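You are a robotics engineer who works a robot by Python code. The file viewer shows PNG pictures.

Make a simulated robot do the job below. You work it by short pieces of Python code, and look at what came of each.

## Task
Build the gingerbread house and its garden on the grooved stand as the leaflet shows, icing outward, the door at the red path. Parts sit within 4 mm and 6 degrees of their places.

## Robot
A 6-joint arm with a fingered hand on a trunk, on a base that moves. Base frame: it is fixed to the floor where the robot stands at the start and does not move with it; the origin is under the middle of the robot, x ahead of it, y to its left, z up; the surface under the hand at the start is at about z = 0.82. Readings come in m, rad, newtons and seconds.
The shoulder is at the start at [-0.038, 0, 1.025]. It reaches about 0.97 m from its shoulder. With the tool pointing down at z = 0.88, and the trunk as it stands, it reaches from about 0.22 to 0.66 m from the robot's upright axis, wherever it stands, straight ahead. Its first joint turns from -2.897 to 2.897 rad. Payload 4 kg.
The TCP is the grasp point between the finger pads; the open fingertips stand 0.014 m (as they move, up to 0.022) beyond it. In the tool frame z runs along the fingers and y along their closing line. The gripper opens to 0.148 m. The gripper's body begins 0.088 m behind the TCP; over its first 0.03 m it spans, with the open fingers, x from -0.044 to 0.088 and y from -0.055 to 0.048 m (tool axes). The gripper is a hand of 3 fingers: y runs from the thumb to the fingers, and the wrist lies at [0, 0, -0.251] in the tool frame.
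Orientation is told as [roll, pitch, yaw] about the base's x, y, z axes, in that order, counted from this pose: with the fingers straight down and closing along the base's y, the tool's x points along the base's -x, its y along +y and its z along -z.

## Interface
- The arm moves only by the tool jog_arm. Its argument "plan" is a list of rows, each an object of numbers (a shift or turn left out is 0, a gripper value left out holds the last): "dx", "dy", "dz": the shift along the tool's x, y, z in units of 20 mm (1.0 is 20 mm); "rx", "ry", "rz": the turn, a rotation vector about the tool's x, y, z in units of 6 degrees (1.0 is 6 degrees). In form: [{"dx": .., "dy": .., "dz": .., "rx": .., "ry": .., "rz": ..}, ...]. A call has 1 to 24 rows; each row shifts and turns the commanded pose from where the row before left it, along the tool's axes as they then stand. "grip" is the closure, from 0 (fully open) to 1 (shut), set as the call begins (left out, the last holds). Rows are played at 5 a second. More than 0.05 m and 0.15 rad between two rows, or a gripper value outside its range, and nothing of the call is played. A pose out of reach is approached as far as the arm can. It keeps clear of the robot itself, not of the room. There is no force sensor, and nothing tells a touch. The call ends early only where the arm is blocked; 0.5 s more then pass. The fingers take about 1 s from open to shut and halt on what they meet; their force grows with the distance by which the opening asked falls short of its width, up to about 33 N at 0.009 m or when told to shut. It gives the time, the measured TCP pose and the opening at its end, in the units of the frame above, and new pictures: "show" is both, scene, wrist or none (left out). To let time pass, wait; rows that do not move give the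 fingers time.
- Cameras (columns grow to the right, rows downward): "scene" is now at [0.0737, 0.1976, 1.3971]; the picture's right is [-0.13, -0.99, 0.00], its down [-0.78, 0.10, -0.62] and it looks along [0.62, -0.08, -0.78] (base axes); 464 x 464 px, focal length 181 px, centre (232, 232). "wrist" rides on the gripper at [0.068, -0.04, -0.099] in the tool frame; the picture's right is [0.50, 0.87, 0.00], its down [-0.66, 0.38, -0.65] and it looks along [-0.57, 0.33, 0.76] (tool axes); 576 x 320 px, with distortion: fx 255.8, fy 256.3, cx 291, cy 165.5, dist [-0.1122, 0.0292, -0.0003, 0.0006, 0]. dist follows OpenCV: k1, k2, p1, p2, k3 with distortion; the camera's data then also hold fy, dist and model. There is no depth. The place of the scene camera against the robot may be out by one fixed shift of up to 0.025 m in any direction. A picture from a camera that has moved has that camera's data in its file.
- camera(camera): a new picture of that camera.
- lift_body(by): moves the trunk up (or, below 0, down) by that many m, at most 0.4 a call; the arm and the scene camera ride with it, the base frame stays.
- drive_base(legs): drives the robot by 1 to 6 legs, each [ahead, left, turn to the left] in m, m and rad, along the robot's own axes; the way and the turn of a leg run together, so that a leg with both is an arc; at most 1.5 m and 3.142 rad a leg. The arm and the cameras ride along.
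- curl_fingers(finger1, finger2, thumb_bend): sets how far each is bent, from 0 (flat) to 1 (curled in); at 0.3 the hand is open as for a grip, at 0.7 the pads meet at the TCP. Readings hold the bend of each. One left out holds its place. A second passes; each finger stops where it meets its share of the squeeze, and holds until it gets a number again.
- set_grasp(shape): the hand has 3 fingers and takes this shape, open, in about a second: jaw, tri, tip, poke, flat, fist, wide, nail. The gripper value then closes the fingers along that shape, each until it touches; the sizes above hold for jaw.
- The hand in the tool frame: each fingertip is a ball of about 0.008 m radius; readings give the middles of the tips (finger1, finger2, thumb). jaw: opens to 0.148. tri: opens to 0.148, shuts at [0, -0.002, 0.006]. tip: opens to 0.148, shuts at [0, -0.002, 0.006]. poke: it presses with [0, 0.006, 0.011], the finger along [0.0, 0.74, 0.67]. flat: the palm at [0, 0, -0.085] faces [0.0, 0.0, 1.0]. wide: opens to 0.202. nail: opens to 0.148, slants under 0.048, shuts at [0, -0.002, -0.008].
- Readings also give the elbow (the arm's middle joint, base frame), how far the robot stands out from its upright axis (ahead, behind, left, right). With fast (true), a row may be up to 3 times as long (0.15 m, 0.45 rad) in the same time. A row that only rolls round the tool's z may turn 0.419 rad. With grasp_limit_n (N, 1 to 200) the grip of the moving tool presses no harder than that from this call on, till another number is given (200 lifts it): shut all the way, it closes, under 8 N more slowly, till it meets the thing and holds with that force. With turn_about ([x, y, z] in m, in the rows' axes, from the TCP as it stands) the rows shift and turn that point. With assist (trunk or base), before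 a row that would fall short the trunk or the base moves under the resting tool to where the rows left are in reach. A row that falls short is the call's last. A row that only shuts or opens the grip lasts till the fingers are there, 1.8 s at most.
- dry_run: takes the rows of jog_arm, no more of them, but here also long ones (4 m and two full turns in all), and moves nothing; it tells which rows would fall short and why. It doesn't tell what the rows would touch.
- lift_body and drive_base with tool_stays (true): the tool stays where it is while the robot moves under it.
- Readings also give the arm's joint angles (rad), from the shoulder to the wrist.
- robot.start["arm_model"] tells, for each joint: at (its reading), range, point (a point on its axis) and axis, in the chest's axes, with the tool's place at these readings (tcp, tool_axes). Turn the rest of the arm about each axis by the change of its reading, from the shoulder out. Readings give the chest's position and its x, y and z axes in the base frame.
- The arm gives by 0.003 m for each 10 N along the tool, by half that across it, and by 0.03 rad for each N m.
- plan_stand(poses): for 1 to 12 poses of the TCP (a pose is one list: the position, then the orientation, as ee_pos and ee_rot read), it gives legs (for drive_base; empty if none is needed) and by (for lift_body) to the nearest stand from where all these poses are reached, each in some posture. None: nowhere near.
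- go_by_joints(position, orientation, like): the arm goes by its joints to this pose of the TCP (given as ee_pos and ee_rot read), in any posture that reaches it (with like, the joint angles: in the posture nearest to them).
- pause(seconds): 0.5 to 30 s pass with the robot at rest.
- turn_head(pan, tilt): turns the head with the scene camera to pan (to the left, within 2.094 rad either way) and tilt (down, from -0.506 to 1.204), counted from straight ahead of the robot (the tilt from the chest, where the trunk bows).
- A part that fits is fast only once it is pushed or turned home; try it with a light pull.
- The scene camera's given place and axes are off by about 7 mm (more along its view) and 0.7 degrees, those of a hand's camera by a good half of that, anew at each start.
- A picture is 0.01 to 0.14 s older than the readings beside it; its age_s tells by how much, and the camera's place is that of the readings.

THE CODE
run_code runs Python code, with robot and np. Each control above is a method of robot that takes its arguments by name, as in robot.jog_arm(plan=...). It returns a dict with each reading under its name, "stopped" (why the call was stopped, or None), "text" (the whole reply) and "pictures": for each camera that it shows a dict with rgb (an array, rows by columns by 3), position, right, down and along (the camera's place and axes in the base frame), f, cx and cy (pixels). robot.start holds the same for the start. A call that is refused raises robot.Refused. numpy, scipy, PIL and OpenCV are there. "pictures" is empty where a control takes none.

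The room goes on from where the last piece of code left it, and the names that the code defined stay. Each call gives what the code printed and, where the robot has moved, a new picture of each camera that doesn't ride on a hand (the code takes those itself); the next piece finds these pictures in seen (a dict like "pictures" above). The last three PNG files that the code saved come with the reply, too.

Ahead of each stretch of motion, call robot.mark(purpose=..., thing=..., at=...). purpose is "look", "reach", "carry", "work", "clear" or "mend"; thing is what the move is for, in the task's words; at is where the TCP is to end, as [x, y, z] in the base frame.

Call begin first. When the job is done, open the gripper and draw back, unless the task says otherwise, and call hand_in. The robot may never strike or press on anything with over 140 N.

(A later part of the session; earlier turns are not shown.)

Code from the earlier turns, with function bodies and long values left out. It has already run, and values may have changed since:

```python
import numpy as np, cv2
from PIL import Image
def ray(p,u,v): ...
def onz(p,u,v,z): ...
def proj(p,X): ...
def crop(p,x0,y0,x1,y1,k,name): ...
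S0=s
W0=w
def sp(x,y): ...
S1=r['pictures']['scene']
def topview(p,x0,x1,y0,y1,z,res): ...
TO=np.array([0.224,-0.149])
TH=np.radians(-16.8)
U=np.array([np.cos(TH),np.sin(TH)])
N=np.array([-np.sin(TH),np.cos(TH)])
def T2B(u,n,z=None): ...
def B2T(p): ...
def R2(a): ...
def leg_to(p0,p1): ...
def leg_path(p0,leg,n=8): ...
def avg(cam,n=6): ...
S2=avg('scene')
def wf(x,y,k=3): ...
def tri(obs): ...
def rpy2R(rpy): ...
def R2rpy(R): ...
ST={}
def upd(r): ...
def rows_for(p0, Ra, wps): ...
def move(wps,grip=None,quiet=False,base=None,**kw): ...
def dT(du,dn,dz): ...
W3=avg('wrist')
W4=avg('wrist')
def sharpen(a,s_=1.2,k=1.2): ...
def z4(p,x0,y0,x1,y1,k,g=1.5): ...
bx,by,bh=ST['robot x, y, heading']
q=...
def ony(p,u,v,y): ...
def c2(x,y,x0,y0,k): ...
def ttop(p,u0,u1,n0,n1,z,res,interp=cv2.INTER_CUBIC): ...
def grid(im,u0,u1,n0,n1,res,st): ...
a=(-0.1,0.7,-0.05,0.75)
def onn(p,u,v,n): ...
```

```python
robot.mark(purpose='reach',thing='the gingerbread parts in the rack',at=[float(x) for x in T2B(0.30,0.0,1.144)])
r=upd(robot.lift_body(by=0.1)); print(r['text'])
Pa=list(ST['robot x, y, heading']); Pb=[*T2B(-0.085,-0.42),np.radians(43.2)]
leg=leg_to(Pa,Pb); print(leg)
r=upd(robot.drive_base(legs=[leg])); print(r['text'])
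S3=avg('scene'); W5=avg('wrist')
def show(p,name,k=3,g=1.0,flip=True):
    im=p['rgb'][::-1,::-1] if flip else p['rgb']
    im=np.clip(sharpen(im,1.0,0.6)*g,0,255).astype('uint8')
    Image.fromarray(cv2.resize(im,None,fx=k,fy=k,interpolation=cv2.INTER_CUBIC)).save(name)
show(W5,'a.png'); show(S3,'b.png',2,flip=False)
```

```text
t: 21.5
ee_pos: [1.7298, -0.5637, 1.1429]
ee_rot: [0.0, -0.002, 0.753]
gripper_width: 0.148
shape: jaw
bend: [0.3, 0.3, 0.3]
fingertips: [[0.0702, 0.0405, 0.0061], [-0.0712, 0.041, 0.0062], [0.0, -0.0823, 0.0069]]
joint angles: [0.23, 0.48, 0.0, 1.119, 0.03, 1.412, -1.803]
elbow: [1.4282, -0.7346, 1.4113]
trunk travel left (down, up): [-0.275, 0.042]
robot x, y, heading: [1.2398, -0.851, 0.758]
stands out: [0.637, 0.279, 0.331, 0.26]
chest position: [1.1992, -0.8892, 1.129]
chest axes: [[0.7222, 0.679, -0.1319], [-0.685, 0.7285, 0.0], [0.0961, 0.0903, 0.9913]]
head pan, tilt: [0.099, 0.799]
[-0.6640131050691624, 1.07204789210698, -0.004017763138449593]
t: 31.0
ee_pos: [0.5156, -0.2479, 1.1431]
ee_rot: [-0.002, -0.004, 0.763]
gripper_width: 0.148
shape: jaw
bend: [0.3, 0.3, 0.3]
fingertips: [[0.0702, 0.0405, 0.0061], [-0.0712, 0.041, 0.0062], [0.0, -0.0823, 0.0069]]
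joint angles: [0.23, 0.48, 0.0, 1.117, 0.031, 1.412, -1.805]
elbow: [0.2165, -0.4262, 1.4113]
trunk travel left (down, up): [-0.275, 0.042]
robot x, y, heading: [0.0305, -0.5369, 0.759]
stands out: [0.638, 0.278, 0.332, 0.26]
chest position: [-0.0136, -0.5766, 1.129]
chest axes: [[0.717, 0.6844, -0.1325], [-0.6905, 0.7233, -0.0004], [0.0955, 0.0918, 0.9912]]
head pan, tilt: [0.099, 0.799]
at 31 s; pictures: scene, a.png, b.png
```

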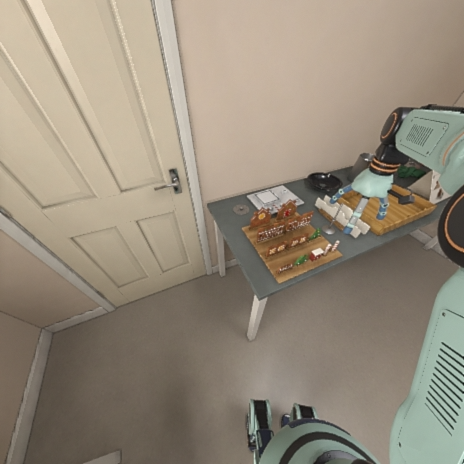

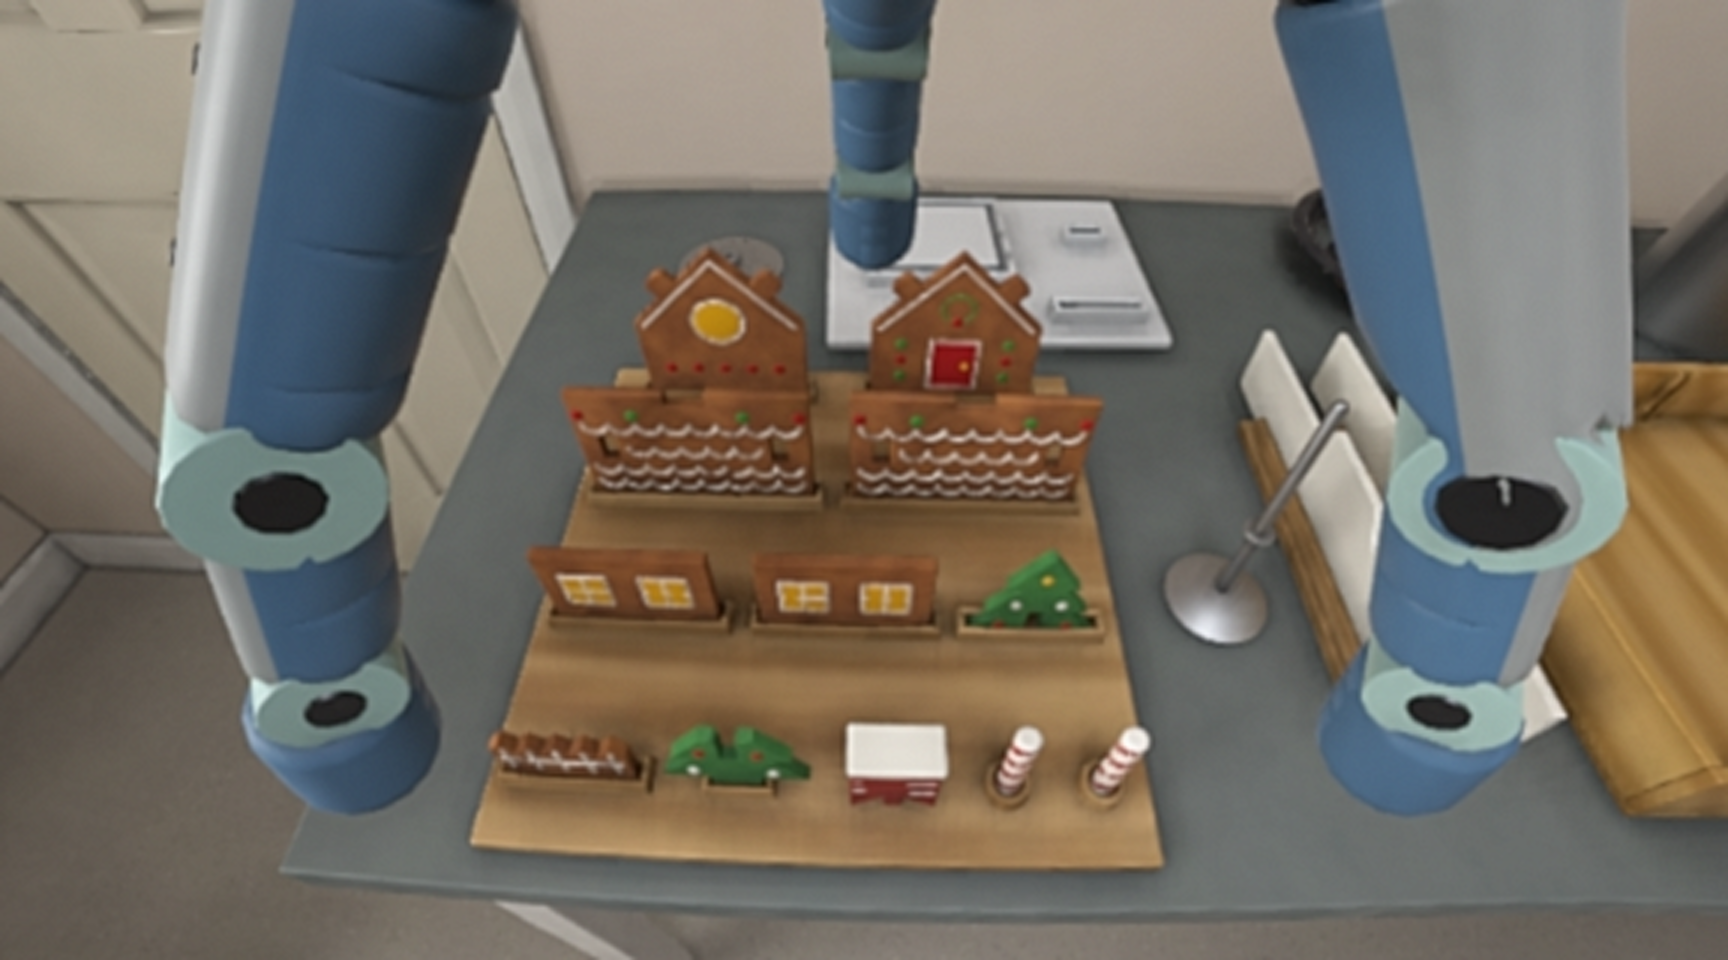

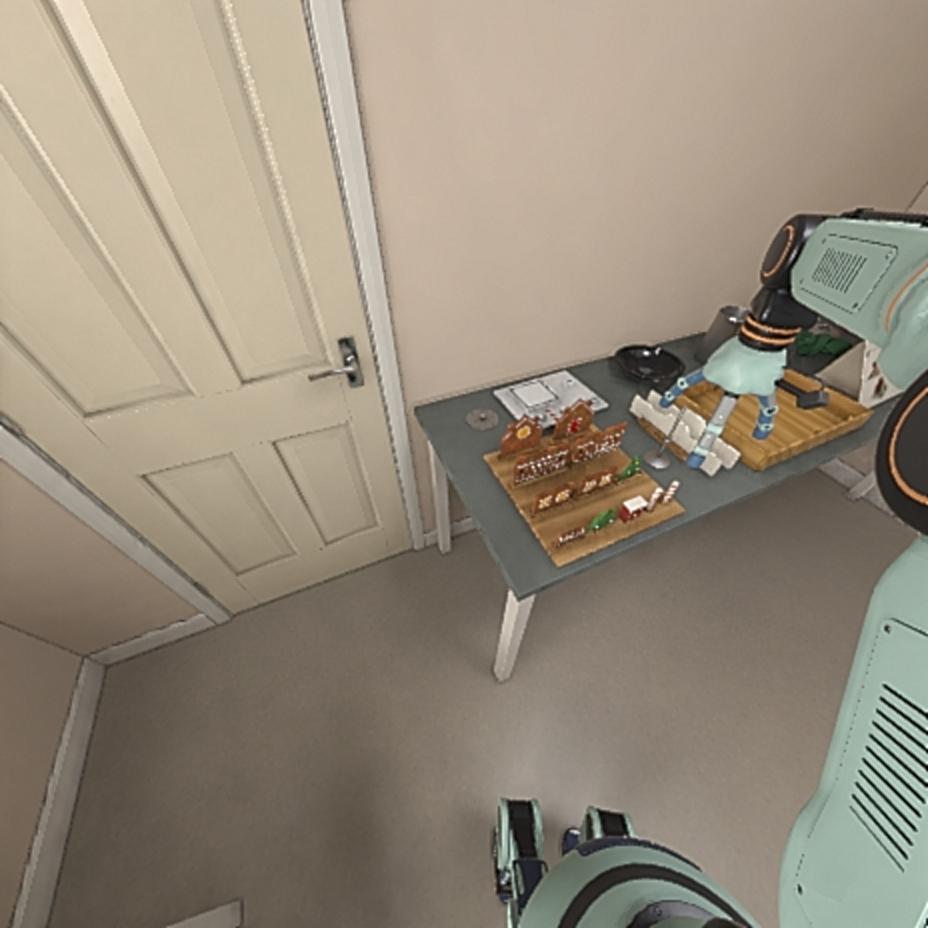

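```python
def zoom(p,x0,y0,x1,y1,k,name=None,g=1.0,pts=None,lines=None,ticks=True,sh=0.8):
    # coordinates in the 180-degree-turned picture
    im=np.clip(sharpen(p['rgb'][::-1,::-1],1.0,sh)*g,0,255).astype('uint8')[y0:y1,x0:x1]
    im=cv2.resize(im,None,fx=k,fy=k,interpolation=cv2.INTER_CUBIC).copy()
    H,W_=p['rgb'].shape[:2]
    def f(uv): return np.stack([(W_-1-uv[:,0]-x0+.5)*k-.5,(H-1-uv[:,1]-y0+.5)*k-.5],1)
    if lines is not None:
        for L in lines:
            col=(0,255,255)
            if isinstance(L,tuple): L,col=L
            L=np.array(L,float); P=np.concatenate([np.linspace(L[i],L[i+1],6) for i in range(len(L)-1)])
            if ((P-p['position'])@p['along']).min()<0.02: continue
            cv2.polylines(im,[(f(proj(p,P))*8).round().astype('i4')],False,col,1,cv2.LINE_AA,3)
    if pts is not None:
        for q in f(proj(p,pts)): cv2.drawMarker(im,(int(round(q[0])),int(round(q[1]))),(255,0,255),cv2.MARKER_CROSS,10,1)
    if name: Image.fromarray(im).save(name)
    return im
def zz(x0,y0,k,W_=576,H=320):
    return lambda x,y:(W_-1-(x0+(x+.5)/k-.5),H-1-(y0+(y+.5)/k-.5))
zoom(W5,180,60,400,180,8,'a.png',1.15)
zoom(W5,150,175,400,295,7,'b.png',1.15)
zoom(W0,190,50,440,260,7,'c.png',1.15)
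```

```text
at 31 s; pictures: a.png, b.png, c.png
```

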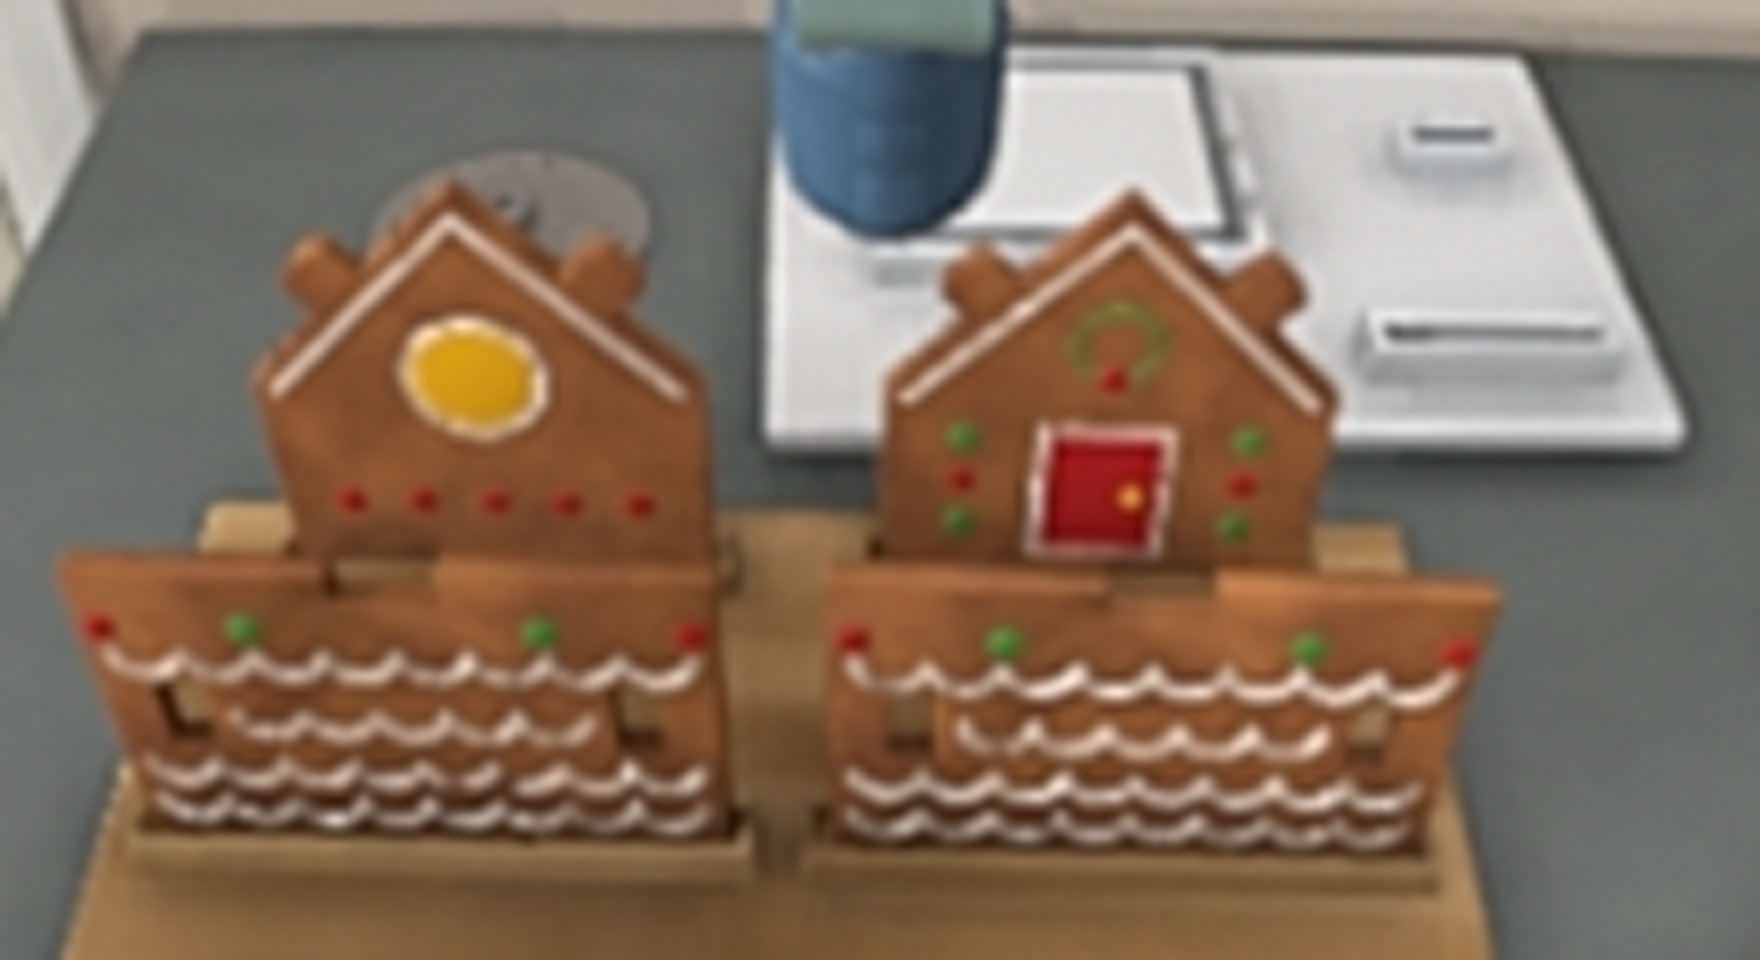

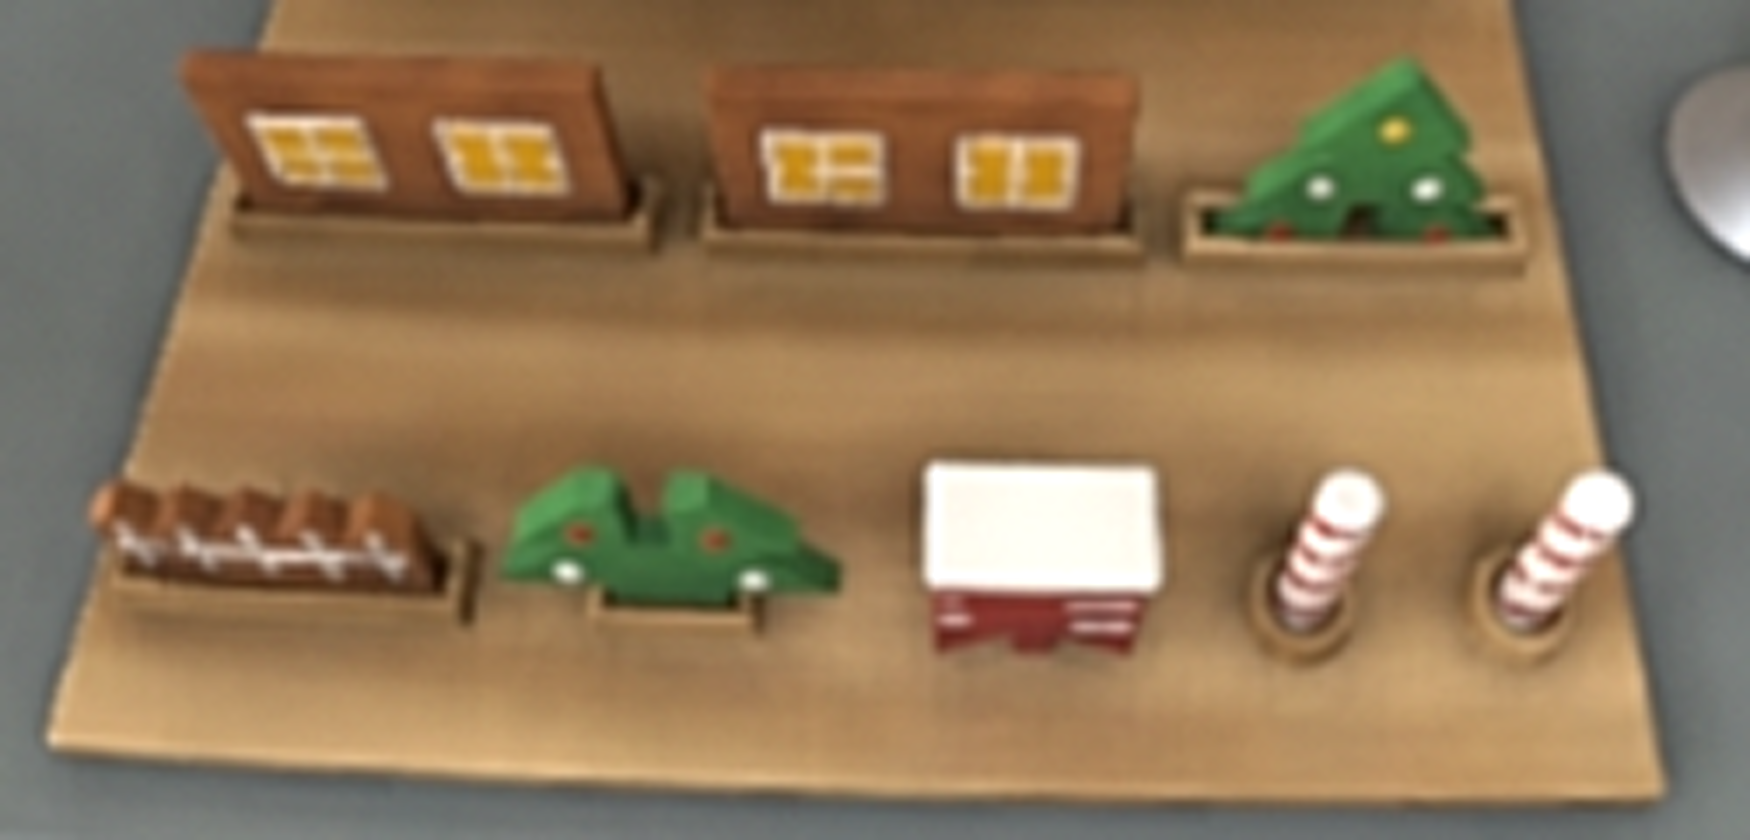

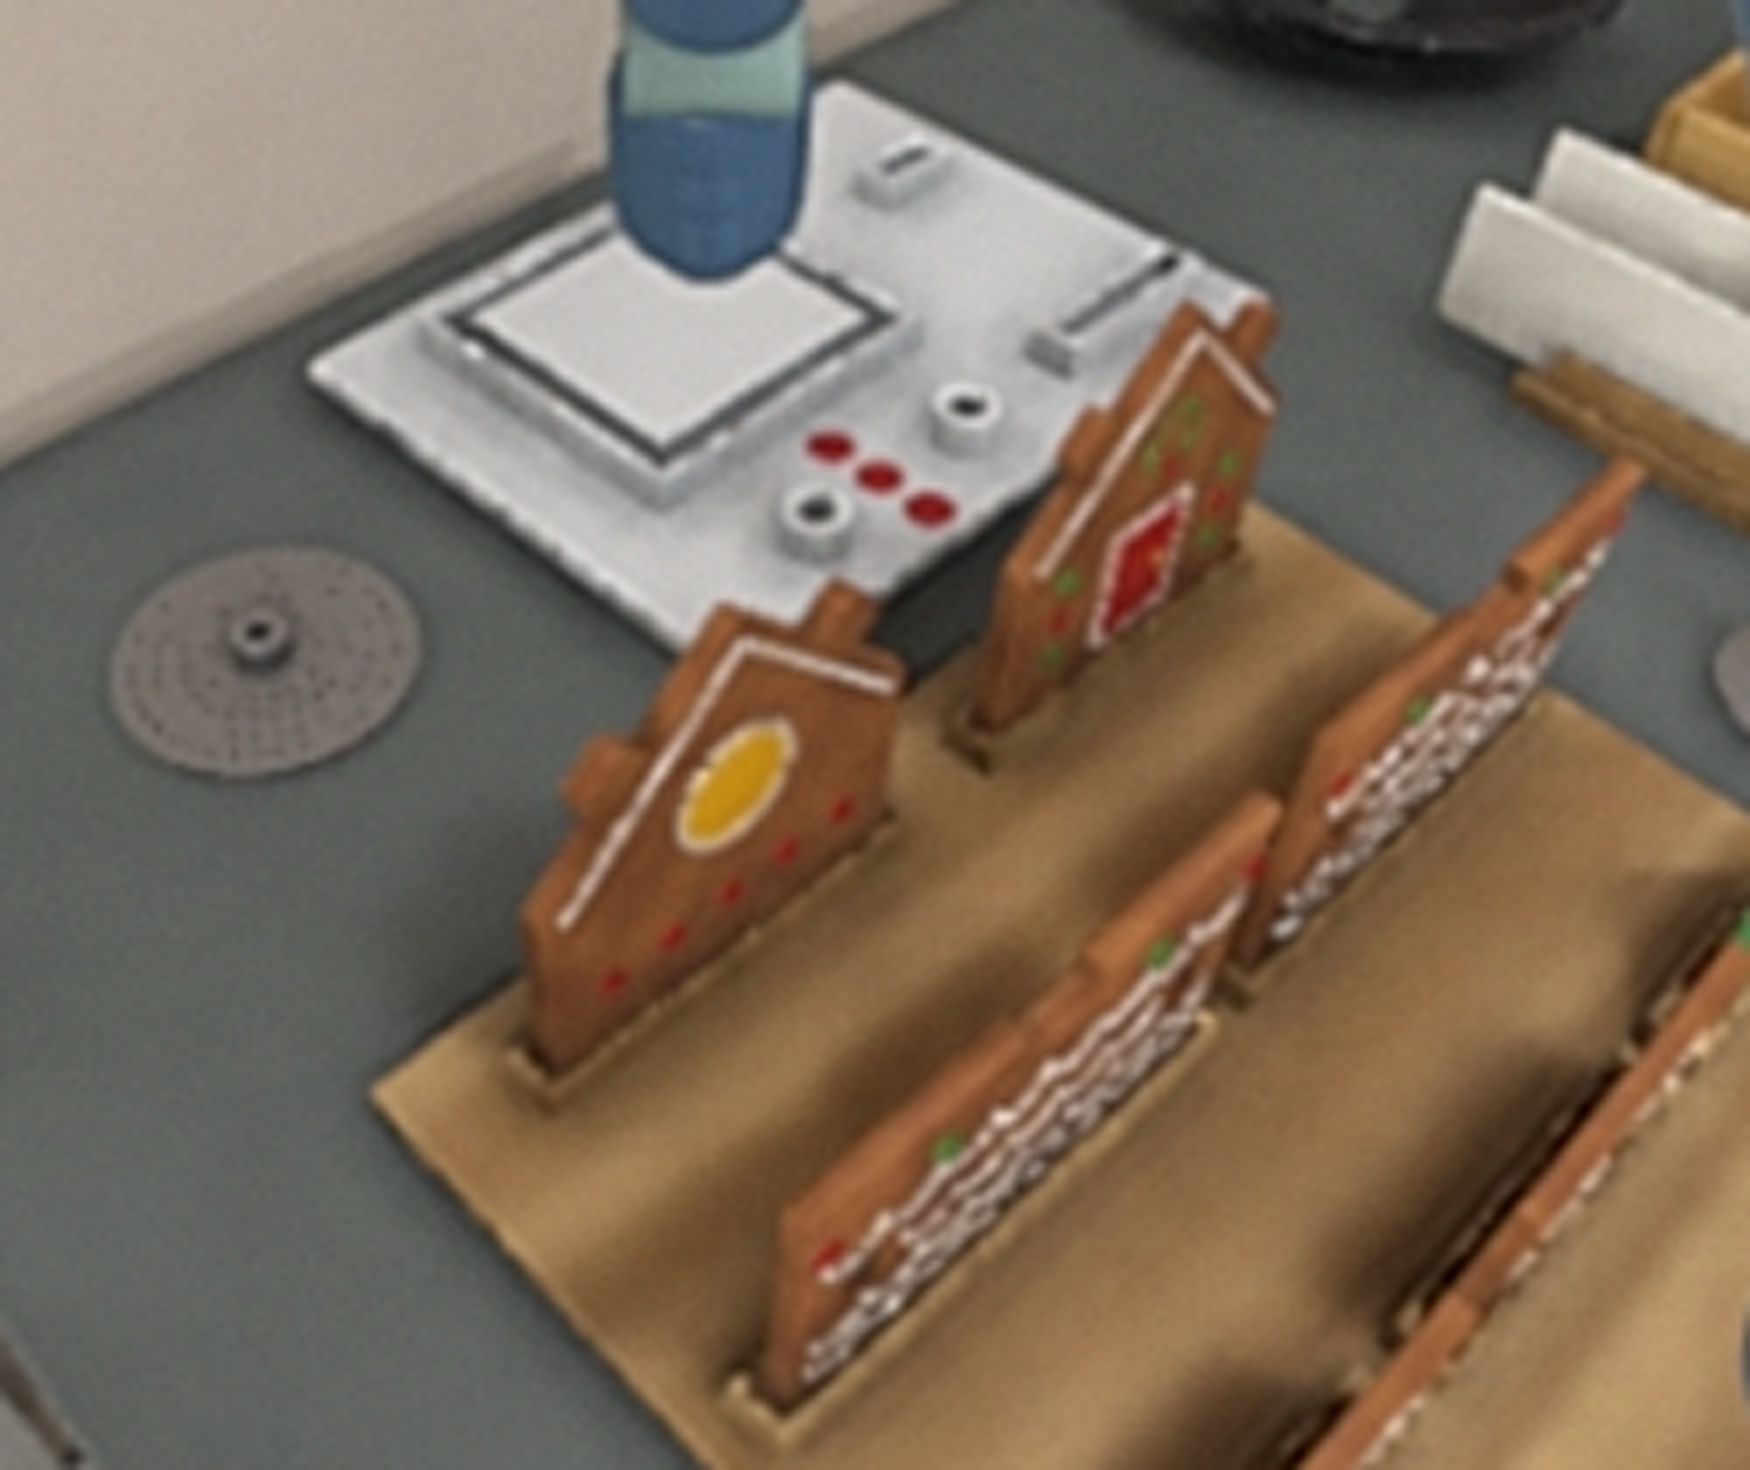

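```python
A=zz(180,60,8); B=zz(150,175,7); C=zz(190,50,7)
M={'bg_d1':((352,500),(613,983)),'bg_d2':((424,501),(674,936)),'bg_d3':((497,503),(732,892)),'bg_d4':((568,504),(787,850)),'bg_d5':((641,505),(841,809)),
'bg_win':((475,378),(738,786)),'bg_iceT':((449,219),(741,647)),'bg_iceL':((274,393),(563,925)),'bg_iceR':((684,396),(893,687)),
'fg_g1':((963,436),(1066,582)),'fg_r1':((962,480),(1059,620)),'fg_g2':((958,521),(1051,656)),'fg_g3':((1248,441),(1229,463)),'fg_r2':((1242,485),(1219,499)),'fg_g4':((1234,526),(1209,533)),'fg_iceT':((1134,232),(1201,337)),
'r1_r1':((98,627),(827,1255)),'r1_g1':((241,629),(948,1147)),'r1_g2':((539,633),(1162,953)),'r1_r2':((692,637),(1255,870)),
'r2_r1':((852,640),(1341,786)),'r2_g1':((1003,642),(1421,710)),'r2_g2':((1308,650),(1555,579)),'r2_r2':((1458,653),(1617,519)),
'treeslot':((1453,133),(906,160)),'standFR':((1524,57),(838,80)),'fenceR':((1603,333),(1175,260)),'fenceL':((1388,331),(1062,335)),'grooveNR':((1240,236),(884,319)),'rackFL':((212,507),(370,1093))}
for k,(a,c) in M.items():
    X,e=tri([(W5,*A(*a)),(W0,*C(*c))]); print(k,B2T(X).round(4),e)
print(B2T(W5['position']),B2T(W0['position']))
```

```text
bg_d1 [0.1698 0.328  0.8611] [[0.6, -1.0], [0.1, 1.5]]
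bg_d2 [0.1901 0.3276 0.8614] [[0.6, -0.9], [0.1, 1.4]]
bg_d3 [0.2105 0.3273 0.861 ] [[0.5, -0.9], [0.1, 1.3]]
bg_d4 [0.2303 0.3269 0.8612] [[0.5, -0.9], [0.1, 1.2]]
bg_d5 [0.2505 0.3264 0.8614] [[0.5, -0.9], [0.1, 1.2]]
bg_win [0.2101 0.3268 0.905 ] [[0.5, -1.0], [0.1, 1.4]]
bg_iceT [0.2096 0.3277 0.9532] [[0.6, -1.2], [0.1, 1.7]]
bg_iceL [0.1557 0.3283 0.8992] [[0.5, -0.9], [0.1, 1.3]]
bg_iceR [0.2644 0.3254 0.9004] [[0.5, -1.0], [0.1, 1.3]]
fg_g1 [0.3377 0.3247 0.8886] [[0.4, -0.9], [0.1, 1.1]]
fg_r1 [0.3381 0.3243 0.8735] [[0.4, -0.9], [0.1, 1.1]]
fg_g2 [0.3377 0.3239 0.8591] [[0.4, -0.8], [0.1, 1.0]]
fg_g3 [0.4127 0.3219 0.8905] [[0.5, -0.9], [0.0, 1.1]]
fg_r2 [0.4134 0.3218 0.8753] [[0.4, -0.8], [0.1, 0.9]]
fg_g4 [0.4135 0.3216 0.8609] [[0.4, -0.7], [0.1, 0.8]]
fg_iceT [0.3758 0.3231 0.9544] [[0.4, -1.0], [0.0, 1.2]]
r1_r1 [0.1366 0.2287 0.9125] [[0.8, -1.1], [0.2, 1.8]]
r1_g1 [0.1705 0.2276 0.9134] [[0.7, -1.0], [0.2, 1.7]]
r1_g2 [0.2386 0.2255 0.9147] [[0.7, -1.1], [0.2, 1.5]]
r1_r2 [0.2727 0.2245 0.9145] [[0.7, -1.2], [0.2, 1.6]]
r2_r1 [0.3083 0.2242 0.9144] [[0.7, -1.2], [0.1, 1.5]]
r2_g1 [0.3419 0.2229 0.916 ] [[0.6, -1.0], [0.1, 1.2]]
r2_g2 [0.4097 0.222  0.9159] [[0.5, -0.9], [0.1, 1.0]]
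r2_r2 [0.4432 0.2209 0.917 ] [[0.4, -0.7], [0.0, 0.8]]
treeslot [0.5206 0.5402 0.8488] [[0.3, -0.8], [0.0, 0.9]]
standFR [0.5682 0.6202 0.8337] [[0.3, -0.8], [0.0, 0.8]]
fenceR [0.5459 0.4261 0.8484] [[0.5, -1.1], [0.0, 1.1]]
fenceL [0.4771 0.4267 0.8471] [[0.5, -1.0], [0.0, 1.1]]
grooveNR [0.4364 0.4765 0.8471] [[0.4, -0.9], [0.1, 1.0]]
rackFL [0.1152 0.3624 0.8273] [[0.6, -0.8], [0.1, 1.4]]
[ 0.30787012 -0.09005953  1.2421    ] [0.01169341 0.14256449 1.2356    ]
at 31 s; pictures: none, as the robot has not moved
```

```python
def rect(p,O,ex,ey,x0,x1,y0,y1,res=0.0002,g=1.15,st=0.01,sh=0.8):
    xs=np.arange(x0,x1,res); ys=np.arange(y1,y0,-res)
    X,Y=np.meshgrid(xs,ys)
    P=np.array(O)[None]+X.reshape(-1,1)*np.array(ex)+Y.reshape(-1,1)*np.array(ey)
    uv=proj(p,P); d=P-p['position']; a=d@p['along']; uv[a<0.55*np.linalg.norm(d,axis=1)]=-100
    src=np.clip(sharpen(p['rgb'],1.0,sh)*g,0,255).astype('uint8')
    im=cv2.remap(src,uv[:,0].reshape(X.shape).astype('f4'),uv[:,1].reshape(X.shape).astype('f4'),cv2.INTER_CUBIC)
    if st:
        ov=im.copy()
        for x in np.arange(np.ceil(x0/st-1e-6)*st,x1,st):
            i=int(round((x-x0)/res)); cv2.line(ov,(i,0),(i,im.shape[0]),(0,255,255),1)
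        for y in np.arange(np.ceil(y0/st-1e-6)*st,y1,st):
            i=int(round((y1-y)/res)); cv2.line(ov,(0,i),(im.shape[1],i),(0,255,255),1)
        im=cv2.addWeighted(ov,.3,im,.7,0)
        for x in np.arange(np.ceil(x0/st-1e-6)*st,x1,st):
            cv2.putText(im,'%d'%round(x*1000),(int(round((x-x0)/res))+2,12),0,0.4,(0,255,255),1)
        for y in np.arange(np.ceil(y0/st-1e-6)*st,y1,st):
            cv2.putText(im,'%d'%round(y*1000),(2,int(round((y1-y)/res))-2),0,0.4,(0,255,255),1)
    return im
EZ=np.array([0,0,1.])
def udir(a): return dT(np.cos(np.radians(a)),np.sin(np.radians(a)),0)
ex=udir(-1.35)
def rowO(n): return T2B(0.3,n,0)-0.3*ex
Image.fromarray(rect(W5,rowO(0.3258),ex,EZ,0.12,0.46,0.82,0.98)).save('a.png')
Image.fromarray(rect(W5,rowO(0.2255),ex,EZ,0.115,0.465,0.82,0.95)).save('b.png')
Image.fromarray(np.vstack([rect(W5,rowO(0.1255),ex,EZ,0.115,0.465,0.81,0.93),rect(W5,rowO(0.0255),ex,EZ,0.115,0.465,0.81,0.93)])).save('c.png')
```

```text
at 31 s; pictures: a.png, b.png, c.png
```

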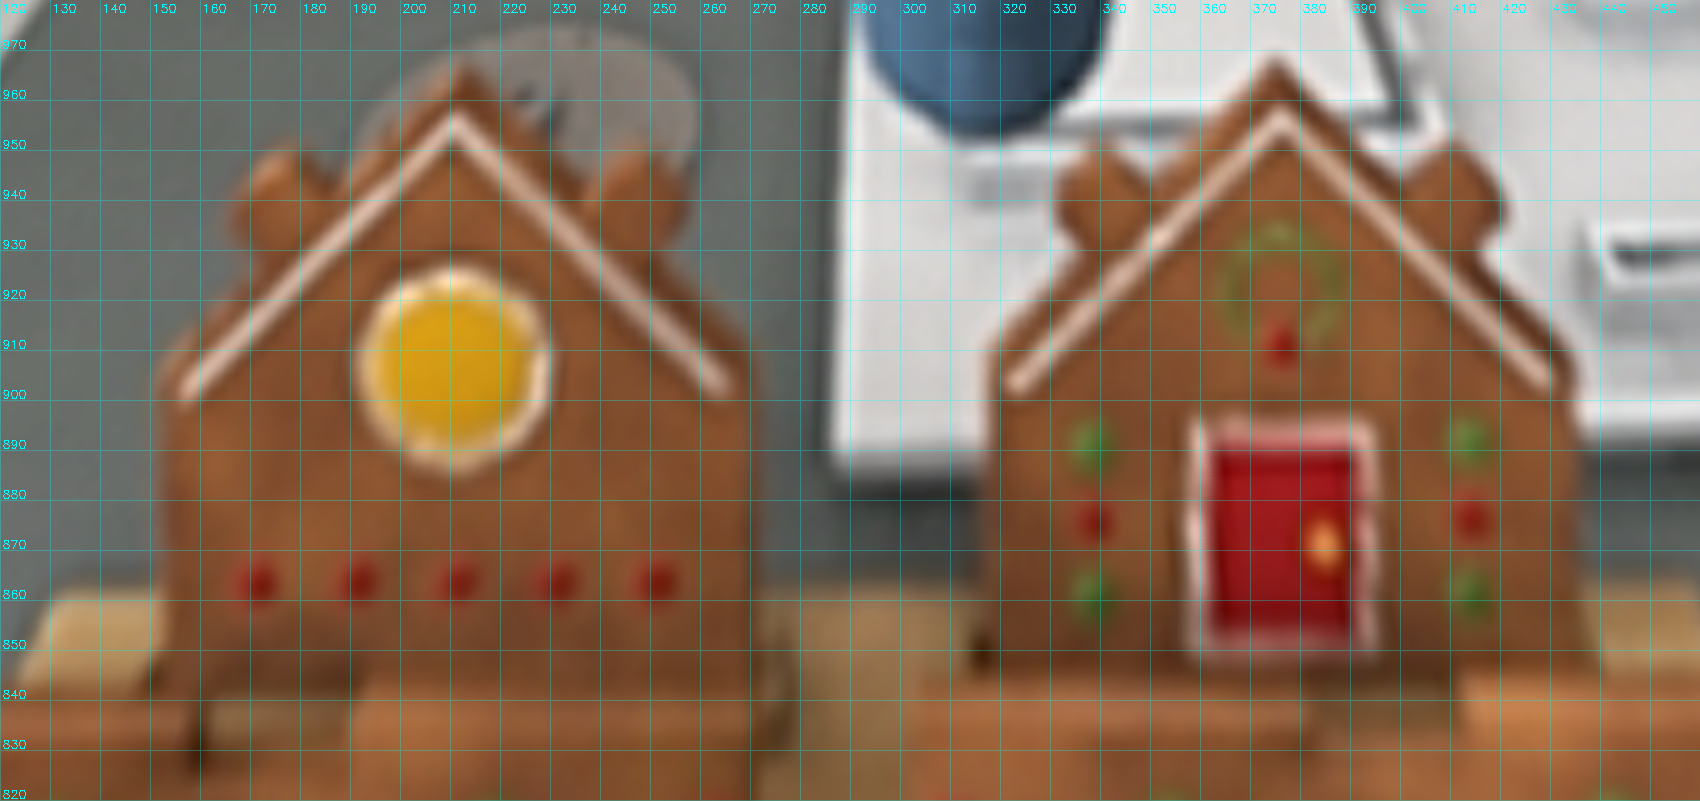

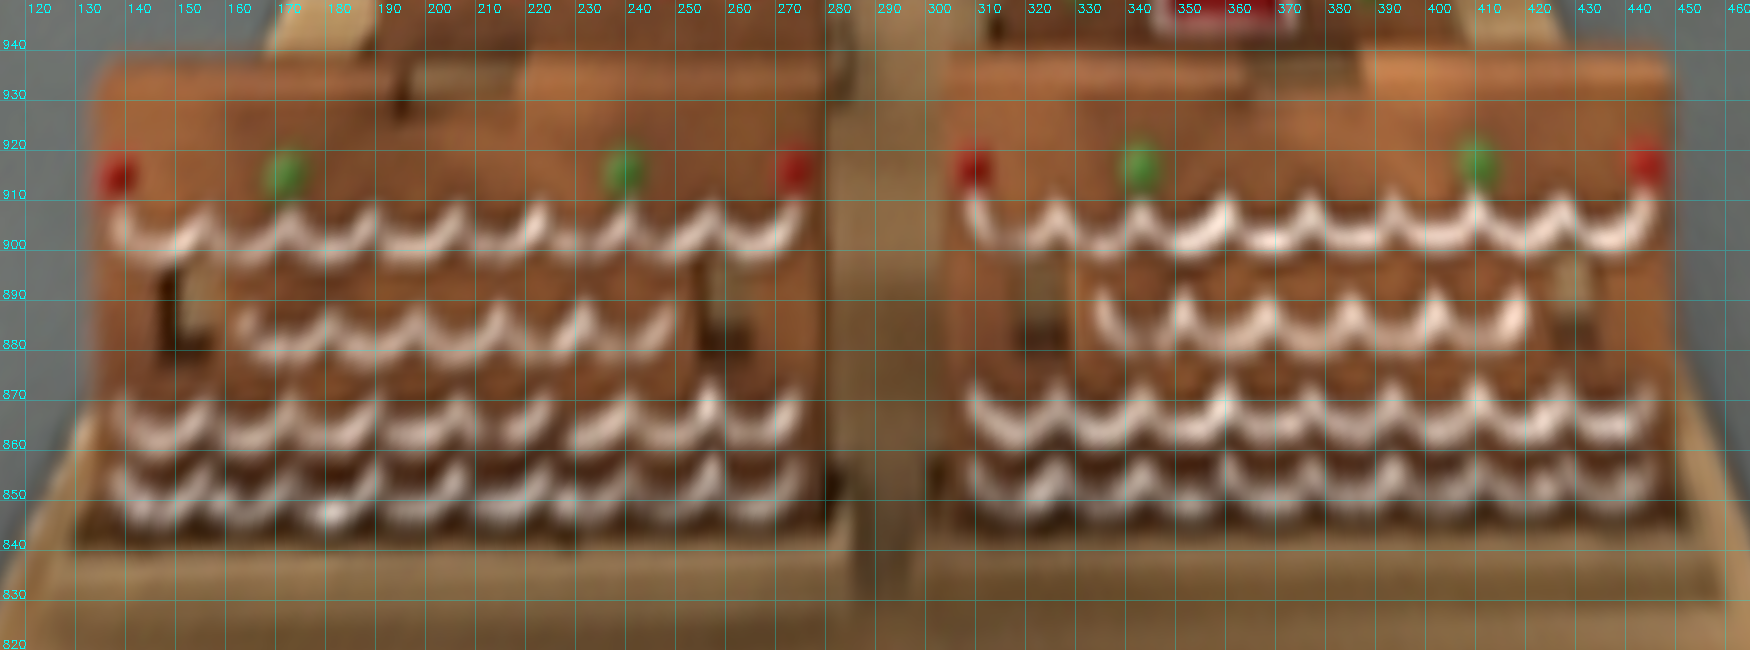

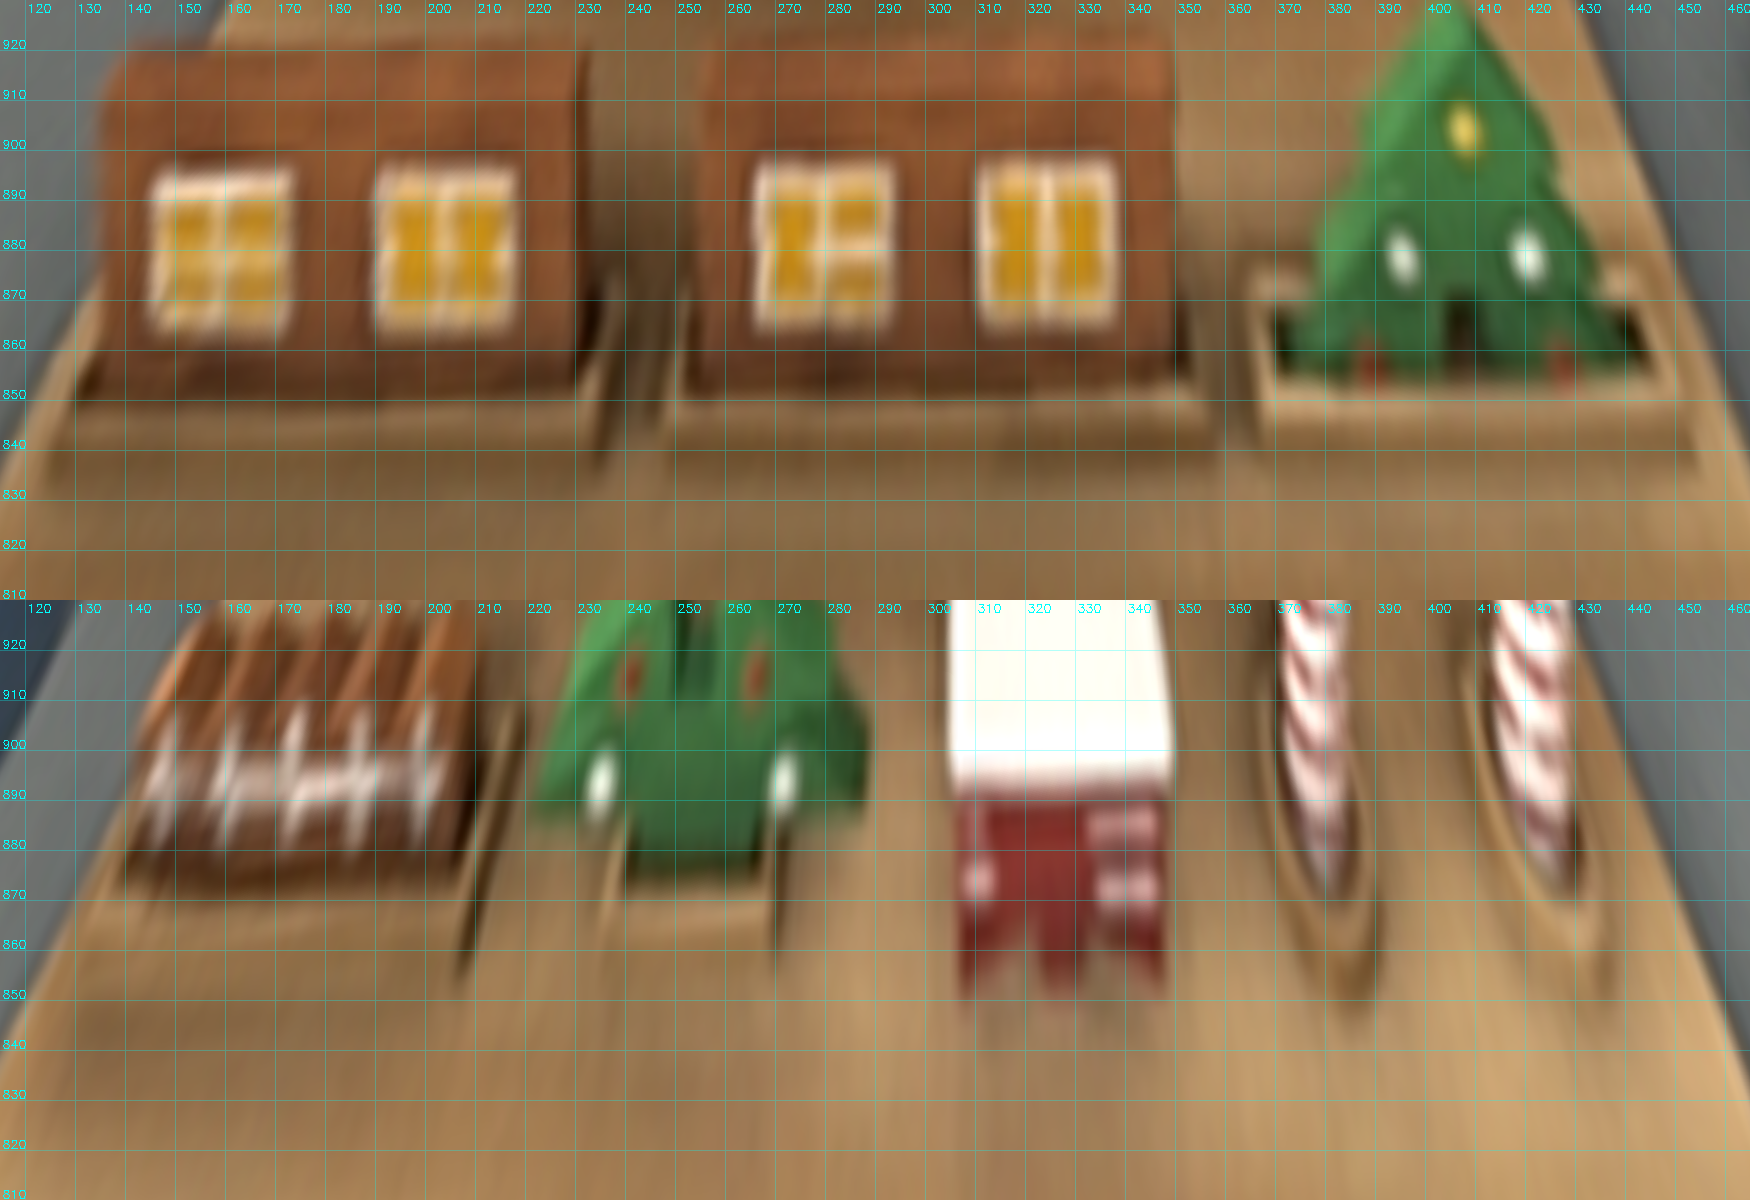

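```python
print('table corner',B2T(onz(W5,*wf(283,869),0.82)),B2T(onz(W5,*wf(594,191),0.82)), 'spike',B2T(tri([(W5,*wf(1341,407)),(S3,683/2,408/2)])[0]))
print('leg foot',B2T(onz(S3,502/2,682/2,0)),B2T(onz(S3,445/2,554/2,0)),'door',B2T(onz(S3,410/2,548/2,0)),B2T(onz(S3,232/2,615/2,0)),'frame',B2T(onz(S3,420/2,550/2,0)))
Pa=list(ST['robot x, y, heading'])
Q1=[*T2B(-0.29,-0.14),np.radians(12)]; Q2=[*T2B(-0.27,0.265),np.radians(-16)]; Q3=[*T2B(-0.125,0.275),np.radians(-17)]
legs=[leg_to(Pa,Q1),leg_to(Q1,Q2),leg_to(Q2,Q3)]
cur=Pa
for L in legs:
    for q in leg_path(cur,L,5):
        kn=[B2T(np.array(q[:2])+R2(q[2])@np.array([0.2,y])).round(2) for y in (-0.17,0.17)]
        print(B2T(q[:2]).round(2),round(np.degrees(q[2]-TH)),kn)
    cur=q
```

```text
table corner [ 0.00831186 -0.01113515  0.82      ] [0.02055963 0.66132177 0.82      ] spike [0.57571706 0.19931218 0.95281214]
leg foot [0.03870879 0.00932603 0.        ] [0.04267168 0.58319455 0.        ] door [-0.09722467  0.67978065  0.        ] [-0.86709945  0.67501251  0.        ] frame [-5.73801366e-02  6.50477020e-01 -2.22044605e-16]
[-0.13 -0.38] 54 [array([ 0.13, -0.32]), array([-0.15, -0.12])]
[-0.18 -0.33] 48 [array([ 0.08, -0.29]), array([-0.17, -0.06])]
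[-0.22 -0.27] 41 [array([ 0.04, -0.26]), array([-0.18, -0.01])]
[-0.26 -0.21] 35 [array([ 0.  , -0.23]), array([-0.19,  0.05])]
[-0.29 -0.14] 29 [array([-0.03, -0.19]), array([-0.2 ,  0.11])]
[-0.3  -0.06] 23 [array([-0.05, -0.14]), array([-0.19,  0.18])]
[-0.31  0.02] 18 [array([-0.06, -0.08]), array([-0.17,  0.25])]
[-0.3  0.1] 12 [array([-0.07, -0.02]), array([-0.14,  0.31])]
[-0.29  0.19] 6 [array([-0.07,  0.04]), array([-0.11,  0.38])]
[-0.27  0.26] 1 [array([-0.07,  0.1 ]), array([-0.07,  0.44])]
[-0.24  0.27] 1 [array([-0.04,  0.1 ]), array([-0.04,  0.44])]
[-0.21  0.27] 0 [array([-0.01,  0.1 ]), array([-0.01,  0.44])]
[-0.18  0.27] 0 [array([0.02, 0.1 ]), array([0.02, 0.44])]
[-0.15  0.27] 0 [array([0.05, 0.1 ]), array([0.05, 0.44])]
[-0.12  0.28] 0 [array([0.07, 0.1 ]), array([0.08, 0.44])]
at 31 s; pictures: none, as the robot has not moved
```

```python
robot.mark(purpose='reach',thing='the gables in the rack',at=[float(x) for x in T2B(0.42,0.16,1.143)])
r=upd(robot.drive_base(legs=legs)); print(r['text'])
print(B2T(r['robot x, y, heading'][:2]),np.degrees(r['robot x, y, heading'][2]-TH),B2T(ST['p']))
S4=avg('scene'); W6=avg('wrist')
show(W6,'a.png'); show(S4,'b.png',3,flip=False)
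```

```text
t: 43.8
ee_pos: [0.6699, -0.1369, 1.145]
ee_rot: [0.001, -0.003, -0.296]
gripper_width: 0.148
shape: jaw
bend: [0.3, 0.3, 0.3]
fingertips: [[0.0702, 0.0405, 0.0061], [-0.0712, 0.041, 0.0062], [0.0, -0.0823, 0.0069]]
joint angles: [0.23, 0.48, 0.0, 1.117, 0.031, 1.414, -1.805]
elbow: [0.3704, 0.0382, 1.4099]
trunk travel left (down, up): [-0.275, 0.042]
robot x, y, heading: [0.1752, 0.1479, -0.293]
stands out: [0.638, 0.278, 0.331, 0.26]
chest position: [0.125, 0.1613, 1.1287]
chest axes: [[0.9479, -0.2896, -0.1326], [0.2922, 0.9563, 0.0], [0.1268, -0.0387, 0.9912]]
head pan, tilt: [0.099, 0.799]
stopped in leg 3: the robot was blocked (the scanner: something stands in the base's way); the commanded pose is now the measured one
[-0.13253073  0.27012341] 0.012336602666881805 [0.42337148 0.14046284 1.145     ]
at 44 s; pictures: scene, a.png, b.png
```

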